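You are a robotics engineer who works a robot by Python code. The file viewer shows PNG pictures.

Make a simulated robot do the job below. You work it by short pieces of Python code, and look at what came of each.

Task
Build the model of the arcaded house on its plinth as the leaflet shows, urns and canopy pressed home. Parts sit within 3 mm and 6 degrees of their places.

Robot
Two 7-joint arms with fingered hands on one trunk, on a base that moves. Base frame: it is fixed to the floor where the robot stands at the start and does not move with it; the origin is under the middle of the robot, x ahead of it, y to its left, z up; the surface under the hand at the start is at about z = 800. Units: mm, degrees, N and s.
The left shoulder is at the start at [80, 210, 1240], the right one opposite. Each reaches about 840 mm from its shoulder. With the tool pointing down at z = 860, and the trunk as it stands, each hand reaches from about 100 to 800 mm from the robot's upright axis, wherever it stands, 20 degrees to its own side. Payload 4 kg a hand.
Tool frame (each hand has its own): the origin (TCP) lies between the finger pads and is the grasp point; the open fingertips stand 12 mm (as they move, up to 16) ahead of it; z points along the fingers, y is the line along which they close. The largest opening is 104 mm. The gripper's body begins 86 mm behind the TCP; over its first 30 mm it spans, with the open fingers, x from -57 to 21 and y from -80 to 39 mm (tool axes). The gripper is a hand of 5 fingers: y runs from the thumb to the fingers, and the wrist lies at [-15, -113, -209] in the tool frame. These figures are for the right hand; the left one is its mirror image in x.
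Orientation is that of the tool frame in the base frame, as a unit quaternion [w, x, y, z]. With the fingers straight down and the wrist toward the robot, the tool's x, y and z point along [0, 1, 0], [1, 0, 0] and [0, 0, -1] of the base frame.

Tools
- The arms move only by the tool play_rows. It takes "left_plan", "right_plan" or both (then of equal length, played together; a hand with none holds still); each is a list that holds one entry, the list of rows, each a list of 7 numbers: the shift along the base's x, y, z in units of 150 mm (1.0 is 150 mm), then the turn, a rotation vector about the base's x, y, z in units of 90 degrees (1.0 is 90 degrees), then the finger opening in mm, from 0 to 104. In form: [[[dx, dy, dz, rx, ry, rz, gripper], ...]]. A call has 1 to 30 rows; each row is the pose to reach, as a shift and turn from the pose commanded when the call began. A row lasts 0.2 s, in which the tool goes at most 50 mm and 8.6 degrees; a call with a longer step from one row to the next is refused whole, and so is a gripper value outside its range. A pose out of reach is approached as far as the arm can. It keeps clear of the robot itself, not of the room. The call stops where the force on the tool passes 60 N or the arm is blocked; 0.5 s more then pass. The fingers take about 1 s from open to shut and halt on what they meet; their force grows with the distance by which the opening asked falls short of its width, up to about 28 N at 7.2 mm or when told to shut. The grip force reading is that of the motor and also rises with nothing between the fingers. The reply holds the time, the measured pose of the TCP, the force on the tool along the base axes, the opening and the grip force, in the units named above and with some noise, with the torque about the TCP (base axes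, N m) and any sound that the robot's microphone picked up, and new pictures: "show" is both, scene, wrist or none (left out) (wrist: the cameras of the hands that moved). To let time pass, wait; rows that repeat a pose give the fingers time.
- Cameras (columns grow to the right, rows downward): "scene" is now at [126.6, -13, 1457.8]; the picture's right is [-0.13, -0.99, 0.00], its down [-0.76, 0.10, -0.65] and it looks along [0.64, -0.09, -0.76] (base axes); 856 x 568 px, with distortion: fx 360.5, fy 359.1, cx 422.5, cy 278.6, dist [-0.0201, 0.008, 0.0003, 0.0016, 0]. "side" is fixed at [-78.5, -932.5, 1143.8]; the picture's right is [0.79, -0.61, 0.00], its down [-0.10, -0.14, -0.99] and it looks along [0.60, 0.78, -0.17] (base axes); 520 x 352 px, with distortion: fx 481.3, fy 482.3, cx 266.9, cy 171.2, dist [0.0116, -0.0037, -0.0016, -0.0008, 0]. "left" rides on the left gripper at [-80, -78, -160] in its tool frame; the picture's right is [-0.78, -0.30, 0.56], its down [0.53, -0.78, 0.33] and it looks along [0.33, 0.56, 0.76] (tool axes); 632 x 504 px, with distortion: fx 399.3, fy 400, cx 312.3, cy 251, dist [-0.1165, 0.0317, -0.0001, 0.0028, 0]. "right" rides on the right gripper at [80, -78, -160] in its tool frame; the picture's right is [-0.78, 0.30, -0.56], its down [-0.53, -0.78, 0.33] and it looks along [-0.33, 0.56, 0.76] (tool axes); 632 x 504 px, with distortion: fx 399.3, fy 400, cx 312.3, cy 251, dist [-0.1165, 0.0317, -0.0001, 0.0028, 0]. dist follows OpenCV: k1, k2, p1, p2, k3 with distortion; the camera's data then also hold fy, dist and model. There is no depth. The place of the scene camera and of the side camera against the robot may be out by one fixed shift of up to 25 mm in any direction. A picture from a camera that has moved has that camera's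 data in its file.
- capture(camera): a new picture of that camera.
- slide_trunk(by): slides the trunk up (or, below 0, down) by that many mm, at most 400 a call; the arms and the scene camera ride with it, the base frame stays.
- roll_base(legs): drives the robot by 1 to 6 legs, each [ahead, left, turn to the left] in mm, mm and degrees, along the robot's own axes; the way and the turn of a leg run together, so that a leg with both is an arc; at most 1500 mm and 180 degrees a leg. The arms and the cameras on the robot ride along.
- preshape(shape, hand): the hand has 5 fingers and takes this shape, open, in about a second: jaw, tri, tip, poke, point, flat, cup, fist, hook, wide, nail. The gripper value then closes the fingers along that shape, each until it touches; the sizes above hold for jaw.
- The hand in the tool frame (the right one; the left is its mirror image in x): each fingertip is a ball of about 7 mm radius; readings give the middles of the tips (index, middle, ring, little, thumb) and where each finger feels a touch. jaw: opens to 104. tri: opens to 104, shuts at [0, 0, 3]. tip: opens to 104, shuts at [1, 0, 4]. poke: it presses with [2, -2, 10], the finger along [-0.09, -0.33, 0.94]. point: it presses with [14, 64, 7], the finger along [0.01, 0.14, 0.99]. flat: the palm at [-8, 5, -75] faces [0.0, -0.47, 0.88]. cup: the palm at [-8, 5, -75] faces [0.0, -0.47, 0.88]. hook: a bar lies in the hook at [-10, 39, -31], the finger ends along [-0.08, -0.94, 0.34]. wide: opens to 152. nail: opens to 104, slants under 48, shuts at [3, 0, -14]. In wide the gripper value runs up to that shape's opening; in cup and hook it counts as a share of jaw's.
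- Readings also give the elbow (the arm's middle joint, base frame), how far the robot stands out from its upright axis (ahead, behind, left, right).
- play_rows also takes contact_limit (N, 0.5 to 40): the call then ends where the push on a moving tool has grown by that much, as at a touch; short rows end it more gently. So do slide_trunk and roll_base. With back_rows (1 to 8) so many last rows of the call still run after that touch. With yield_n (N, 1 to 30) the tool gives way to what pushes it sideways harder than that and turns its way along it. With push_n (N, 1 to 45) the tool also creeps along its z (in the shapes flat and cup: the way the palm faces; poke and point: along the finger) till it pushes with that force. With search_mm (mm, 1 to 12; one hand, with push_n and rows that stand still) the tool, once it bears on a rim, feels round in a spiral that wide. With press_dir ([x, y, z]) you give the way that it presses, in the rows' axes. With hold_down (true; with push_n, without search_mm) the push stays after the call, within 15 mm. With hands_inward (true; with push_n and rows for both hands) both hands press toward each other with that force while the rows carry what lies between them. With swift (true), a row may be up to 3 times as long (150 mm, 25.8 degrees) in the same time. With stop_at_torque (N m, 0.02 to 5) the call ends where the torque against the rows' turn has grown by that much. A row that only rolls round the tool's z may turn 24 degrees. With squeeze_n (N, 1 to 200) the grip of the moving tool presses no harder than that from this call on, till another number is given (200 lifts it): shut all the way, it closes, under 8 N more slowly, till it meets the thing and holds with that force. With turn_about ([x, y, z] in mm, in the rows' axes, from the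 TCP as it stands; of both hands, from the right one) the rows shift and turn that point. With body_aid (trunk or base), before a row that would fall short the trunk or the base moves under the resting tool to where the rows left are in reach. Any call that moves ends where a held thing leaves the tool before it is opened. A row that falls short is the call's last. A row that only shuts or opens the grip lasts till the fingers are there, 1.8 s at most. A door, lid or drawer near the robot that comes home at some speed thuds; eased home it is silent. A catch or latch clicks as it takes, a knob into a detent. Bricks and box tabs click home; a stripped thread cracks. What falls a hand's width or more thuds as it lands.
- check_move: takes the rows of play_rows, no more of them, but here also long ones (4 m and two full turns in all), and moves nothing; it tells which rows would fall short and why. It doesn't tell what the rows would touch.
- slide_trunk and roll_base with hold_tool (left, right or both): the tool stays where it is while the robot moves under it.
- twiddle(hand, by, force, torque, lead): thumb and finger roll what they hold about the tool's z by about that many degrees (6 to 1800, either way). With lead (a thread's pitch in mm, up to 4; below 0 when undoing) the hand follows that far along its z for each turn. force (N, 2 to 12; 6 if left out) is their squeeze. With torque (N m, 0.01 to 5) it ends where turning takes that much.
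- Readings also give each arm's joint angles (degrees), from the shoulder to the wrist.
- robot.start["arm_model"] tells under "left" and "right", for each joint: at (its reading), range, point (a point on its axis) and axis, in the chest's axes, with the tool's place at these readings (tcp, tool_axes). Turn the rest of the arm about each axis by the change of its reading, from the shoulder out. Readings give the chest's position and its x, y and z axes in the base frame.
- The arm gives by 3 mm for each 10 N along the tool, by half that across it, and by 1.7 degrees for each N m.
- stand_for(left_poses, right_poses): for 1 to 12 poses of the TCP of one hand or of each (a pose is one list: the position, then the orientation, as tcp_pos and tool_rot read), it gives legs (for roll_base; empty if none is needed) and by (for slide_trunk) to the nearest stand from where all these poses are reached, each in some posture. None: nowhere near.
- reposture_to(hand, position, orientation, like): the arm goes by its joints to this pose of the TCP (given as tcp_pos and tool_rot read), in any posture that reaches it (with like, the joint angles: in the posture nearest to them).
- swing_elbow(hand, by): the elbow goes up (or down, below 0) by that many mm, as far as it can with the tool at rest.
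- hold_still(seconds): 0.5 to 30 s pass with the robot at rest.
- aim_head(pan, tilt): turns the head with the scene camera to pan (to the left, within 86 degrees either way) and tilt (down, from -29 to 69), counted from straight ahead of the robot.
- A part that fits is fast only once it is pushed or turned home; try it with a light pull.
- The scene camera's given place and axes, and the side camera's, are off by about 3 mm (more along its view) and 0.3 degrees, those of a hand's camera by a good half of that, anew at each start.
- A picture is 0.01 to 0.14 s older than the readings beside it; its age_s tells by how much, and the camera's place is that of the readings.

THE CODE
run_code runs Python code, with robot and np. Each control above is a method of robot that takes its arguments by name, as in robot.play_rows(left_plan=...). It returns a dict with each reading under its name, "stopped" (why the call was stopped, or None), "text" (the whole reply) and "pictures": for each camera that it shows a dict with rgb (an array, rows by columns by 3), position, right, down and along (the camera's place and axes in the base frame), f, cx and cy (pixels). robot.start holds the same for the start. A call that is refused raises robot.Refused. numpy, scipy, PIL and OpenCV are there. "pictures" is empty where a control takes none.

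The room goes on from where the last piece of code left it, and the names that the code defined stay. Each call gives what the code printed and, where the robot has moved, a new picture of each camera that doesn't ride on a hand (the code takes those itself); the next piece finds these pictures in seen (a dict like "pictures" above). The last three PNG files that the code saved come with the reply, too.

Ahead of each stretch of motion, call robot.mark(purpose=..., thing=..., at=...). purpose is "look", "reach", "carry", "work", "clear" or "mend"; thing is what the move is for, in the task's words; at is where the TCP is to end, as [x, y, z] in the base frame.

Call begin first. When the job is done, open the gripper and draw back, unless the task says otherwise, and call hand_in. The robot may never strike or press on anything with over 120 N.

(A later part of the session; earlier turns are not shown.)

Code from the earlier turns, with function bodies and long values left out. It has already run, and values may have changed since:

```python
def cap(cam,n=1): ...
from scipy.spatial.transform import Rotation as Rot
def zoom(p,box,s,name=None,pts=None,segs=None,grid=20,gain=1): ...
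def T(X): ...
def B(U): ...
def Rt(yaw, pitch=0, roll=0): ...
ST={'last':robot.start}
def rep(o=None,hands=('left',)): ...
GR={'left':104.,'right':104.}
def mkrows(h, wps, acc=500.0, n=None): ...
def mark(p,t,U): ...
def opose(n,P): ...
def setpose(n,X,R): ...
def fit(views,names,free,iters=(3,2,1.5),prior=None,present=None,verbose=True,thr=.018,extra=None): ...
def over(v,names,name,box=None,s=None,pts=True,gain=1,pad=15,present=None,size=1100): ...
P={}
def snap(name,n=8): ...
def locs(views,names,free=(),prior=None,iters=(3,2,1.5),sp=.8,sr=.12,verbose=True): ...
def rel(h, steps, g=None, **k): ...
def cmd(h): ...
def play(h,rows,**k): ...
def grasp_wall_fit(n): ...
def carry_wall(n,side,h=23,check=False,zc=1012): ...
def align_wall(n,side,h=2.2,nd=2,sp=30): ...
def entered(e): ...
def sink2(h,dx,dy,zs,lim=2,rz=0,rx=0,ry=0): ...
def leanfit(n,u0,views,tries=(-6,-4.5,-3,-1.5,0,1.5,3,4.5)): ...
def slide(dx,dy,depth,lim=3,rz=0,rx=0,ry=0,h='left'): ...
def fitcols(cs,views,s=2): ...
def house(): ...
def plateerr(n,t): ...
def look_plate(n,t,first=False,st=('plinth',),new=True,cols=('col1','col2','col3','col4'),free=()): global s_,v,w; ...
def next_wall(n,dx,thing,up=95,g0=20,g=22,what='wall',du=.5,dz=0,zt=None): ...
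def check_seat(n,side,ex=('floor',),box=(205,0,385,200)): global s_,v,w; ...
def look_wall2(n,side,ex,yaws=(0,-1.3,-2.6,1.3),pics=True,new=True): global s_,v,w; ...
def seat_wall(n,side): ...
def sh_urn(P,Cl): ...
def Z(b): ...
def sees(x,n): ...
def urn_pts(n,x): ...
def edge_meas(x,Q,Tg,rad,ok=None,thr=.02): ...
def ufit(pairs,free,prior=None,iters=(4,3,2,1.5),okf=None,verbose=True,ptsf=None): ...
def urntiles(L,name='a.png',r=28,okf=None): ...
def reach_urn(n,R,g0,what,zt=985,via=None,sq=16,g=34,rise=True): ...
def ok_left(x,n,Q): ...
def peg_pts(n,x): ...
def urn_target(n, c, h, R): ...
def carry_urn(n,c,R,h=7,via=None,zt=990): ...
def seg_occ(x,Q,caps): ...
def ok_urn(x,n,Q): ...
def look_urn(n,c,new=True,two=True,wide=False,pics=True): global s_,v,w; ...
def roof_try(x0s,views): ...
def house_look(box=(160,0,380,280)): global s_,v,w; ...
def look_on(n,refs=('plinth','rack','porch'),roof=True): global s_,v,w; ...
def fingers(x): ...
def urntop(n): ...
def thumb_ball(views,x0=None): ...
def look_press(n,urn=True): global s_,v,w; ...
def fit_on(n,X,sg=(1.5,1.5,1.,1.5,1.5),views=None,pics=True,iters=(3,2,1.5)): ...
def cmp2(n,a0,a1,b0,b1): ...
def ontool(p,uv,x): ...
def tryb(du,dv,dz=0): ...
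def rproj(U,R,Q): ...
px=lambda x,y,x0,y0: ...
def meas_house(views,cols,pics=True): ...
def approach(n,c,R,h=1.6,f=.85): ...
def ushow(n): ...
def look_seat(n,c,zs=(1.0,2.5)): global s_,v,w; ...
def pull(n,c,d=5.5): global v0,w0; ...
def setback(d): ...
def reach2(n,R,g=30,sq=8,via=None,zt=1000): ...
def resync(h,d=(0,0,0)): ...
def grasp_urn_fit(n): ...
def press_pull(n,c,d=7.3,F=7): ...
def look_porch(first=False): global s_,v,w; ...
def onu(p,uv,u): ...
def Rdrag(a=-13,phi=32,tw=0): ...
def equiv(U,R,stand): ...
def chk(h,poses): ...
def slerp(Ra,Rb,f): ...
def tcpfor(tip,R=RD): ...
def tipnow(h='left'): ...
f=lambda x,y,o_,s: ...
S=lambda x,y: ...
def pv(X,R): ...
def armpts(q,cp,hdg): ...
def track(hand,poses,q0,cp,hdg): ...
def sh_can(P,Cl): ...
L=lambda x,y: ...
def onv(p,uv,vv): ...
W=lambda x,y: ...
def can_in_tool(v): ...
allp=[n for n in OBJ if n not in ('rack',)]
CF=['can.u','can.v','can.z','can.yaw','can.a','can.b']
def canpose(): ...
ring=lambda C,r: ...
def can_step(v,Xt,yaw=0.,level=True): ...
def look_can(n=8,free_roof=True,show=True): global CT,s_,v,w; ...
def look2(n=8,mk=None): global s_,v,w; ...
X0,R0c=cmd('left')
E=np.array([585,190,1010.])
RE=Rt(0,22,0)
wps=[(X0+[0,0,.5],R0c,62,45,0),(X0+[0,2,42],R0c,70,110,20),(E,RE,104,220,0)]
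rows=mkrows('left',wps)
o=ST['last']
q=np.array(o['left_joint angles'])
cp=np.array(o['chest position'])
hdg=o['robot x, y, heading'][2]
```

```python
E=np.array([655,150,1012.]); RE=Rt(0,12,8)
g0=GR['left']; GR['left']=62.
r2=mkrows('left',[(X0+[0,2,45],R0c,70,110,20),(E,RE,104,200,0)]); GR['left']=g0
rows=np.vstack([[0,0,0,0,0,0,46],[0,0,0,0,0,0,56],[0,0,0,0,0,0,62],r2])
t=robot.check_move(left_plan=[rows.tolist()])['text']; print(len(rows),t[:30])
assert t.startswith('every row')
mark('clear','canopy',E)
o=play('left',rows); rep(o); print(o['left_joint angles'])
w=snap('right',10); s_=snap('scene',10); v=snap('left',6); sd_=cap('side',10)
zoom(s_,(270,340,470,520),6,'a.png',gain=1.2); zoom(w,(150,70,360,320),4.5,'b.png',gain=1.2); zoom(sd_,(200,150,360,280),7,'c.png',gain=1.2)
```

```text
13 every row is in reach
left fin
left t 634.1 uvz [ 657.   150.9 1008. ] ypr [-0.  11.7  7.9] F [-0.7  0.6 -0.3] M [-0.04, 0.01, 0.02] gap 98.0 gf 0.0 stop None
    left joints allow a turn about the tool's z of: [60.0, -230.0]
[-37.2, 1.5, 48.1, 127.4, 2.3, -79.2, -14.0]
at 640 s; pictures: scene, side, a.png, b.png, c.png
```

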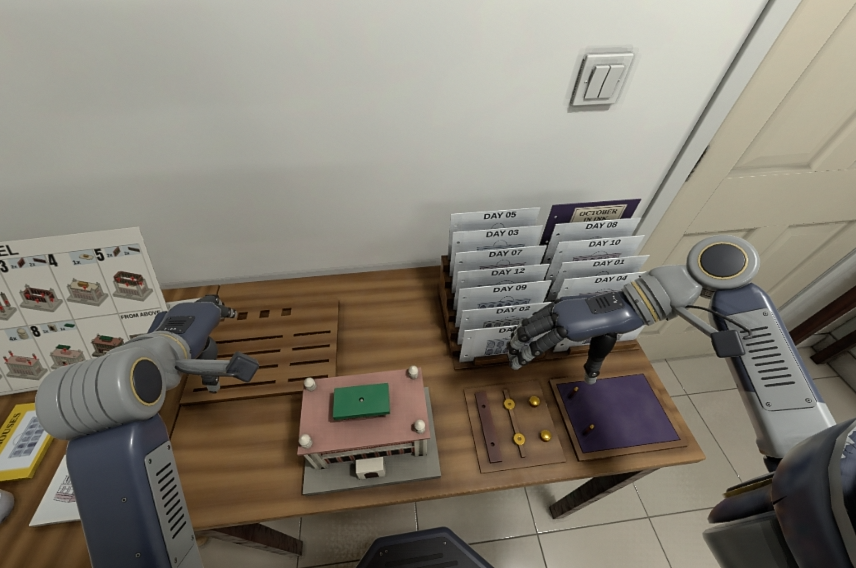

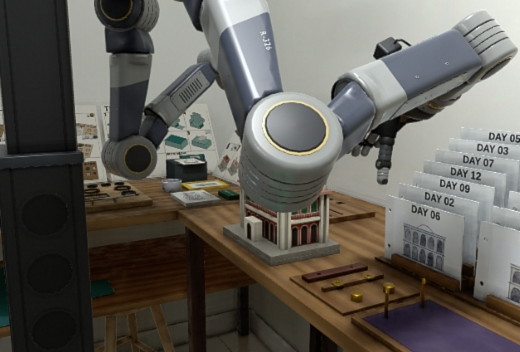

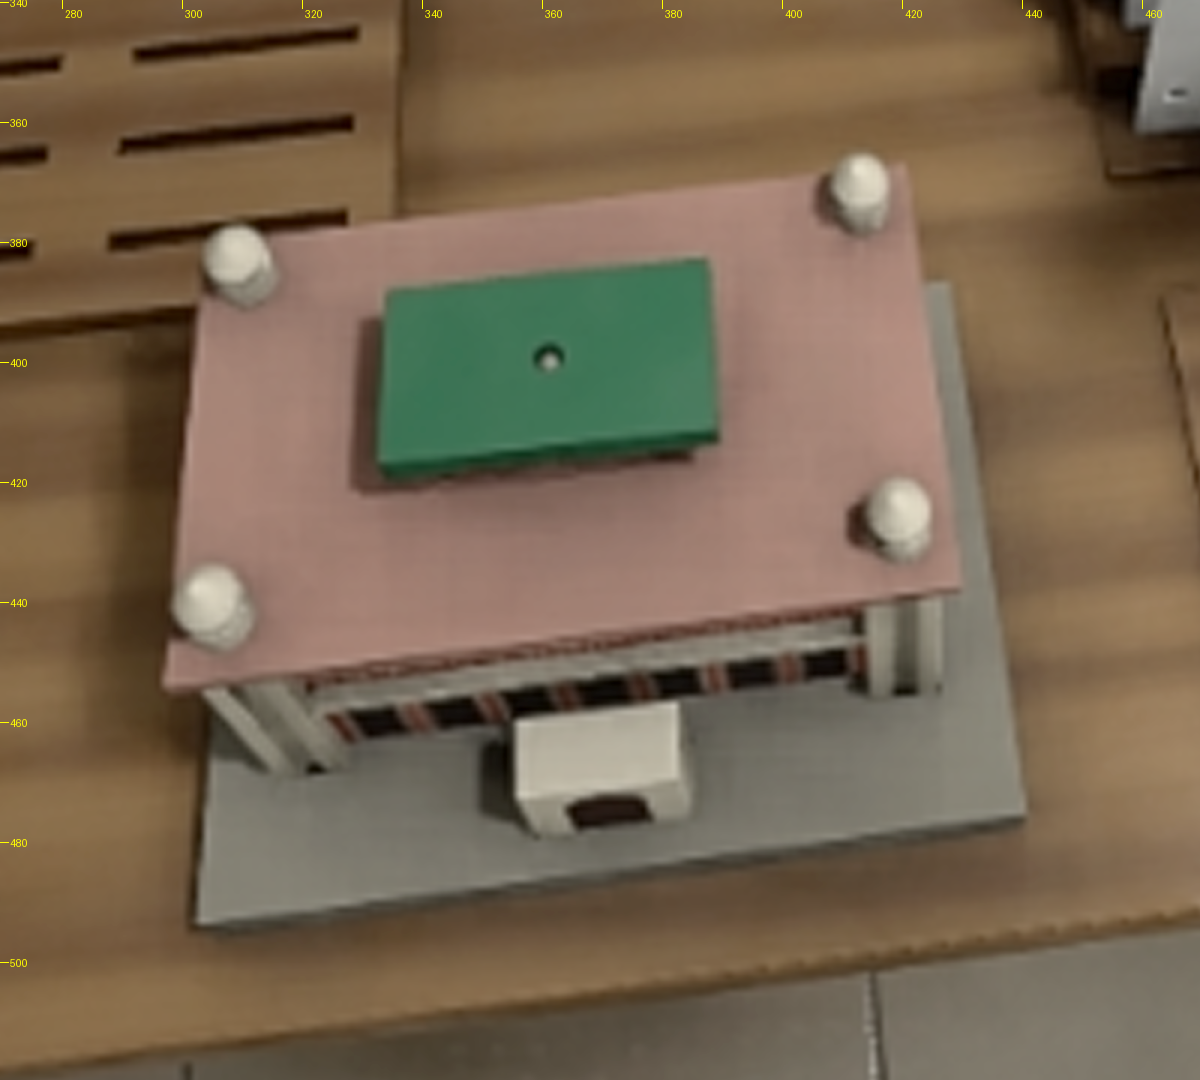

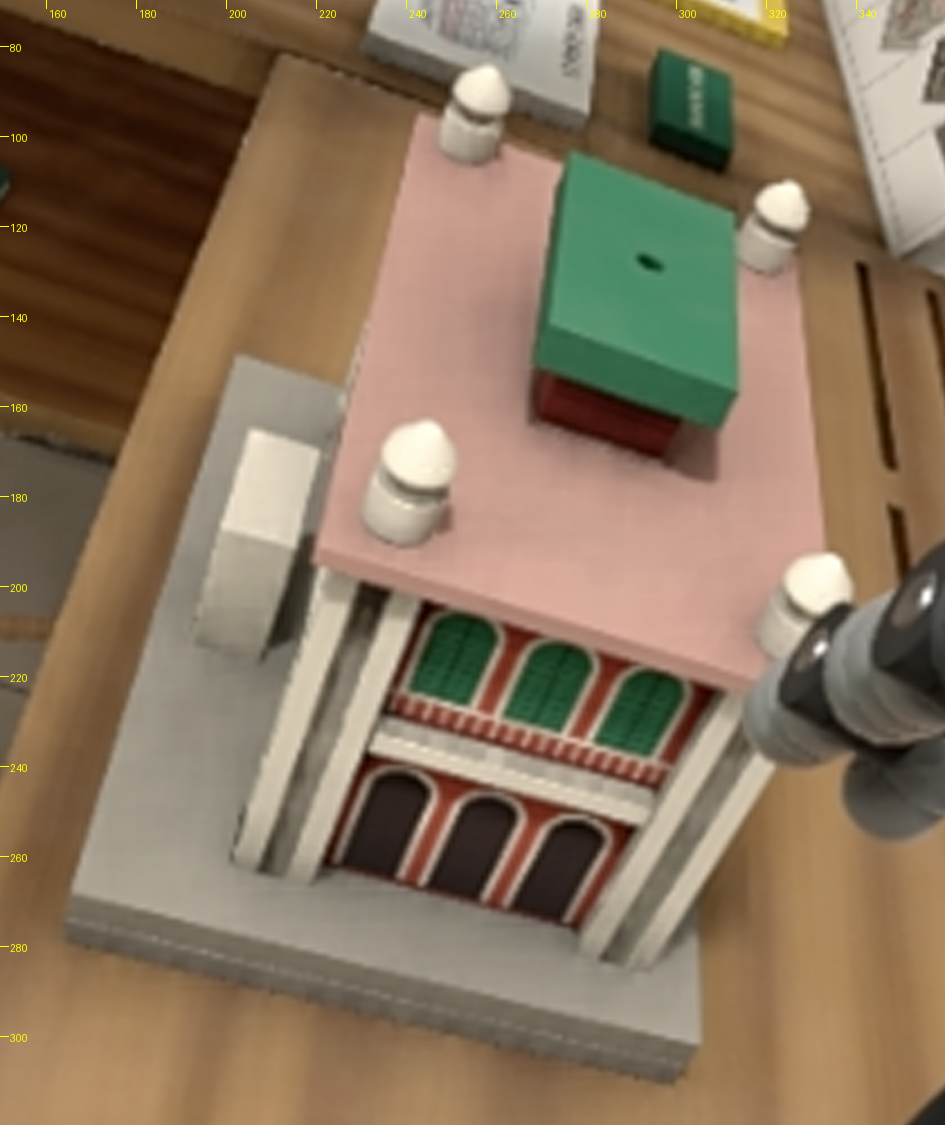

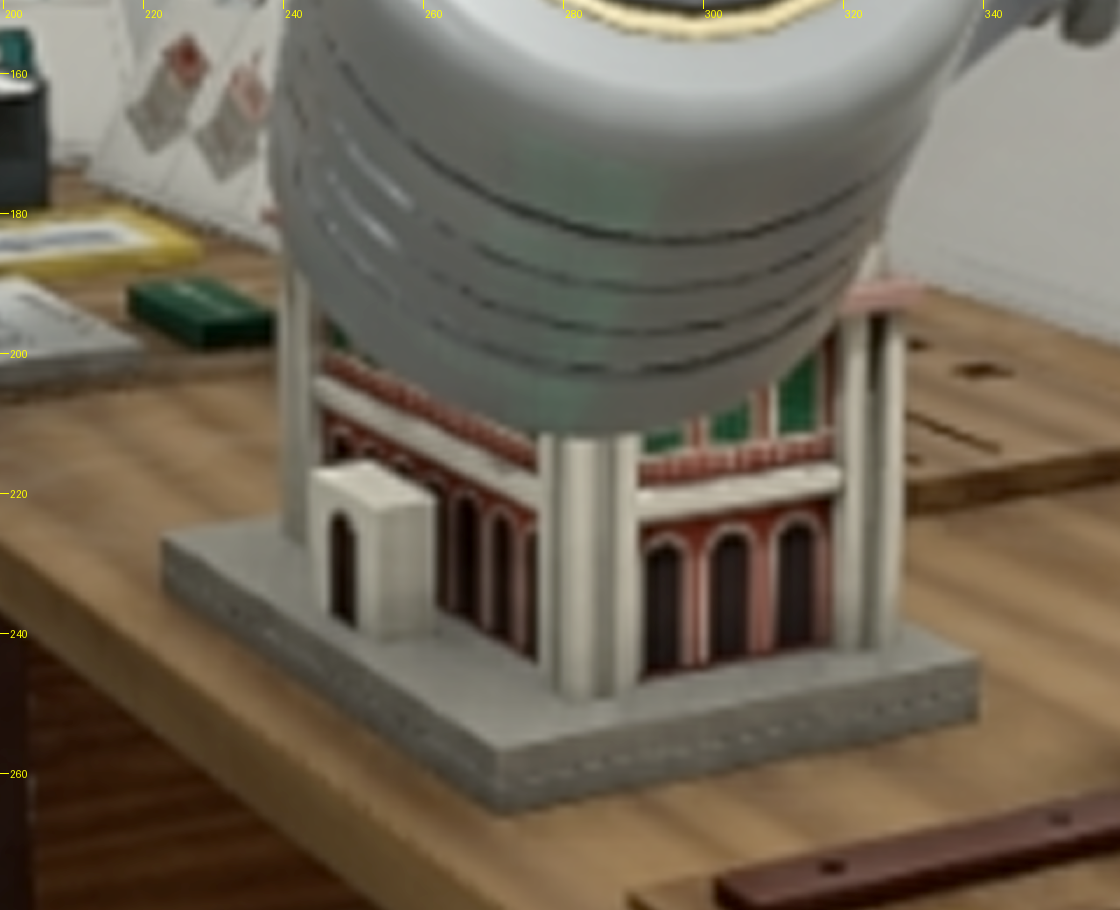

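```python
for x in (w,s_): x['present']=allp
s_['mask']=[]
U4=['uA','uB','uC','uD']
fr=['roof.u','roof.v','roof.z','roof.yaw','roof.a','roof.b']+CF+['porch.u','porch.v','porch.z','porch.yaw']
pr={'roof.a':(0,1),'roof.b':(0,1),'can.a':(0,1),'can.b':(0,1)}
locs([w,s_],['plinth','roof','porch','can'],free=fr,prior=pr,sp=1.2,sr=.15)
Xr,Rr=opose('roof',P)
for n,(a,b) in zip(U4,[(-1,1),(1,1),(1,-1),(-1,-1)]):
    setpose(n,Xr+Rr@[a*P['rh_u'] if False else a*45,b*85,0],np.eye(3))
print({k:round(P[k],2) for k in ('rh_u','rh_v','ub_h','uh_z3')})
fit([w,s_],U4,[n+'.'+k for n in U4 for k in 'uvz'],iters=(3,2,1.5),prior={n+'.z':(927,2) for n in U4},present=allp)
cols=['col1','col2','col3','col4']
print({n:[round(P[n+'.'+k],1) for k in ('u','v','z','yaw','a','b')] for n in cols+['floor']})
over(w,['plinth','roof','porch','can']+U4+cols,'b.png',box=(150,70,360,320),s=4.5,present=allp)
over(s_,['plinth','roof','porch','can']+U4+cols,'a.png',box=(280,350,450,510),s=6.5,present=allp)
```

```text
roof.u 570.71(0.21); roof.v -60.09(0.30); roof.z 927.50(0.37); roof.yaw 0.19(0.11); roof.a 0.18(0.21); roof.b -0.01(0.13); can.u 570.67(0.25); can.v -60.29(0.46); can.z 959.82(0.42); can.yaw -0.76(0.24); can.a -0.38(0.42); can.b -0.08(0.20); porch.u 502.00(0.19); porch.v -59.67(0.39); porch.z 860.91(0.49); porch.yaw -0.20(0.57) | n [511, 441] mad [0.15, 0.16]
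   right tcp [ 558.44 -343.57 1015.35] shift [-0.53 -0.09  0.72] vs raw [ 0.32 -0.46  0.26] ypr [75.78 14.23 15.04]
{'rh_u': 90, 'rh_v': 170, 'ub_h': 11.0, 'uh_z3': 24.12}
n 35 mad 0.18 uA.u 526.10(0.49); uA.v 25.67(1.54); uA.z 927.00(2.00); uB.u 615.80(0.75); uB.v 25.44(1.77); uB.z 927.00(2.00); uC.u 615.64(0.73); uC.v -144.00(1.24); uC.z 927.50(1.22); uD.u 527.34(0.31); uD.v -144.60(1.04); uD.z 927.68(1.14)
{'col1': [616.2, 24.9, 922.0, 0.0, 0.1, 1.1], 'col2': [526.6, 22.8, 921.6, 1.4, 0.6, 1.3], 'col3': [526.2, -144.9, 921.9, 0.0, -0.1, 1.0], 'col4': [616.5, -145.0, 921.6, -0.5, 0.5, 0.4], 'floor': [570.6, -59.9, 874.9, 0.1, -0.1, -0.0]}
at 640 s; pictures: b.png, a.png
```

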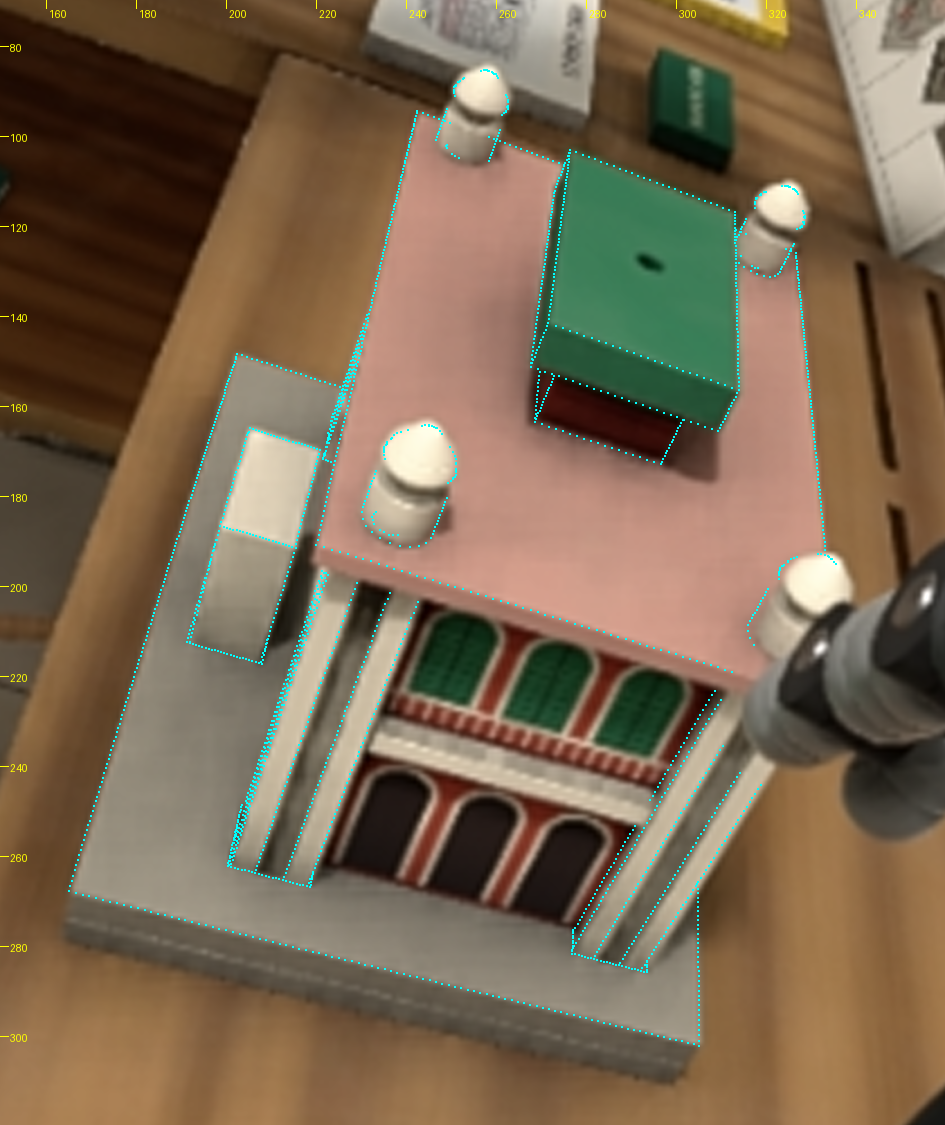

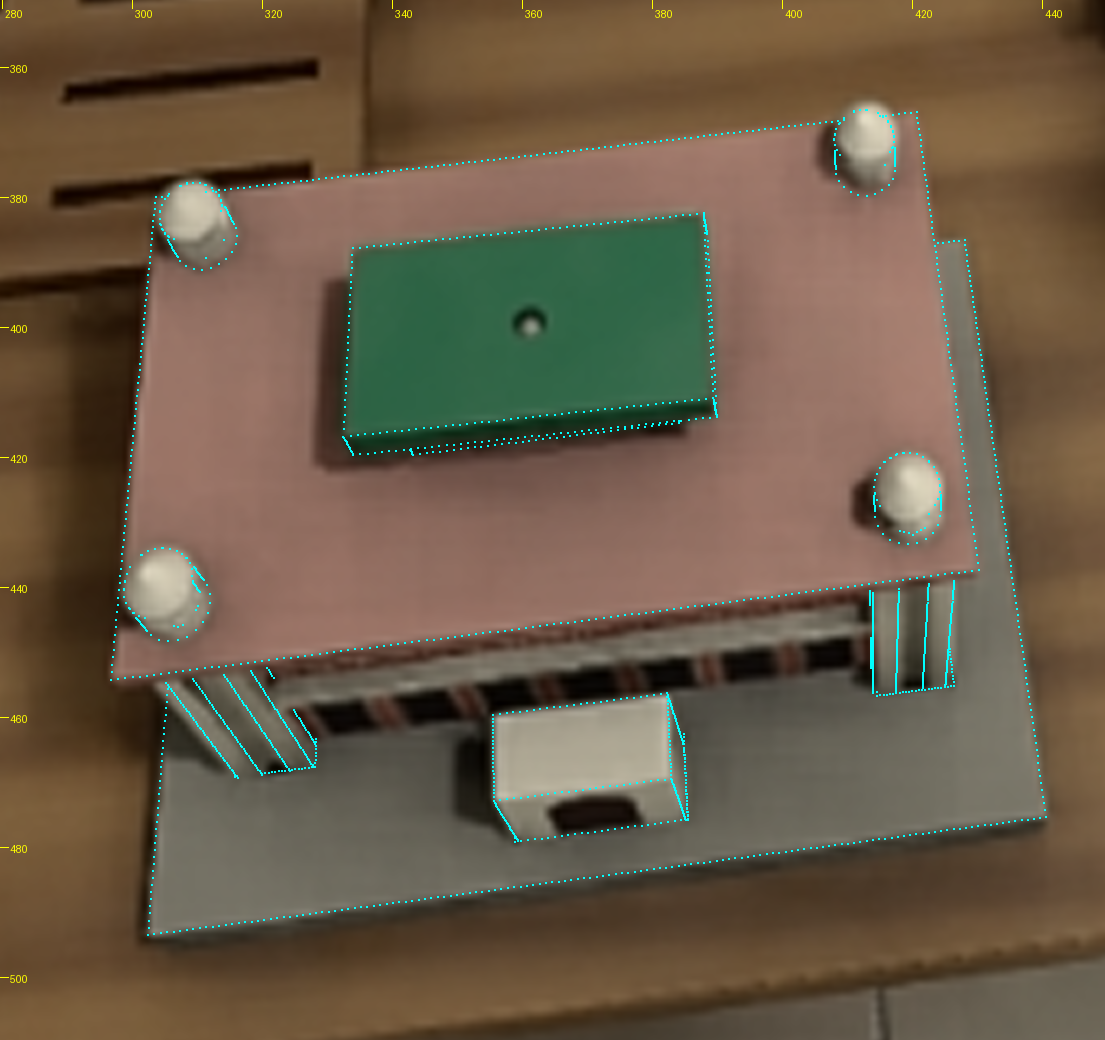

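Request:
hand_in()

```text
Handed in.
```

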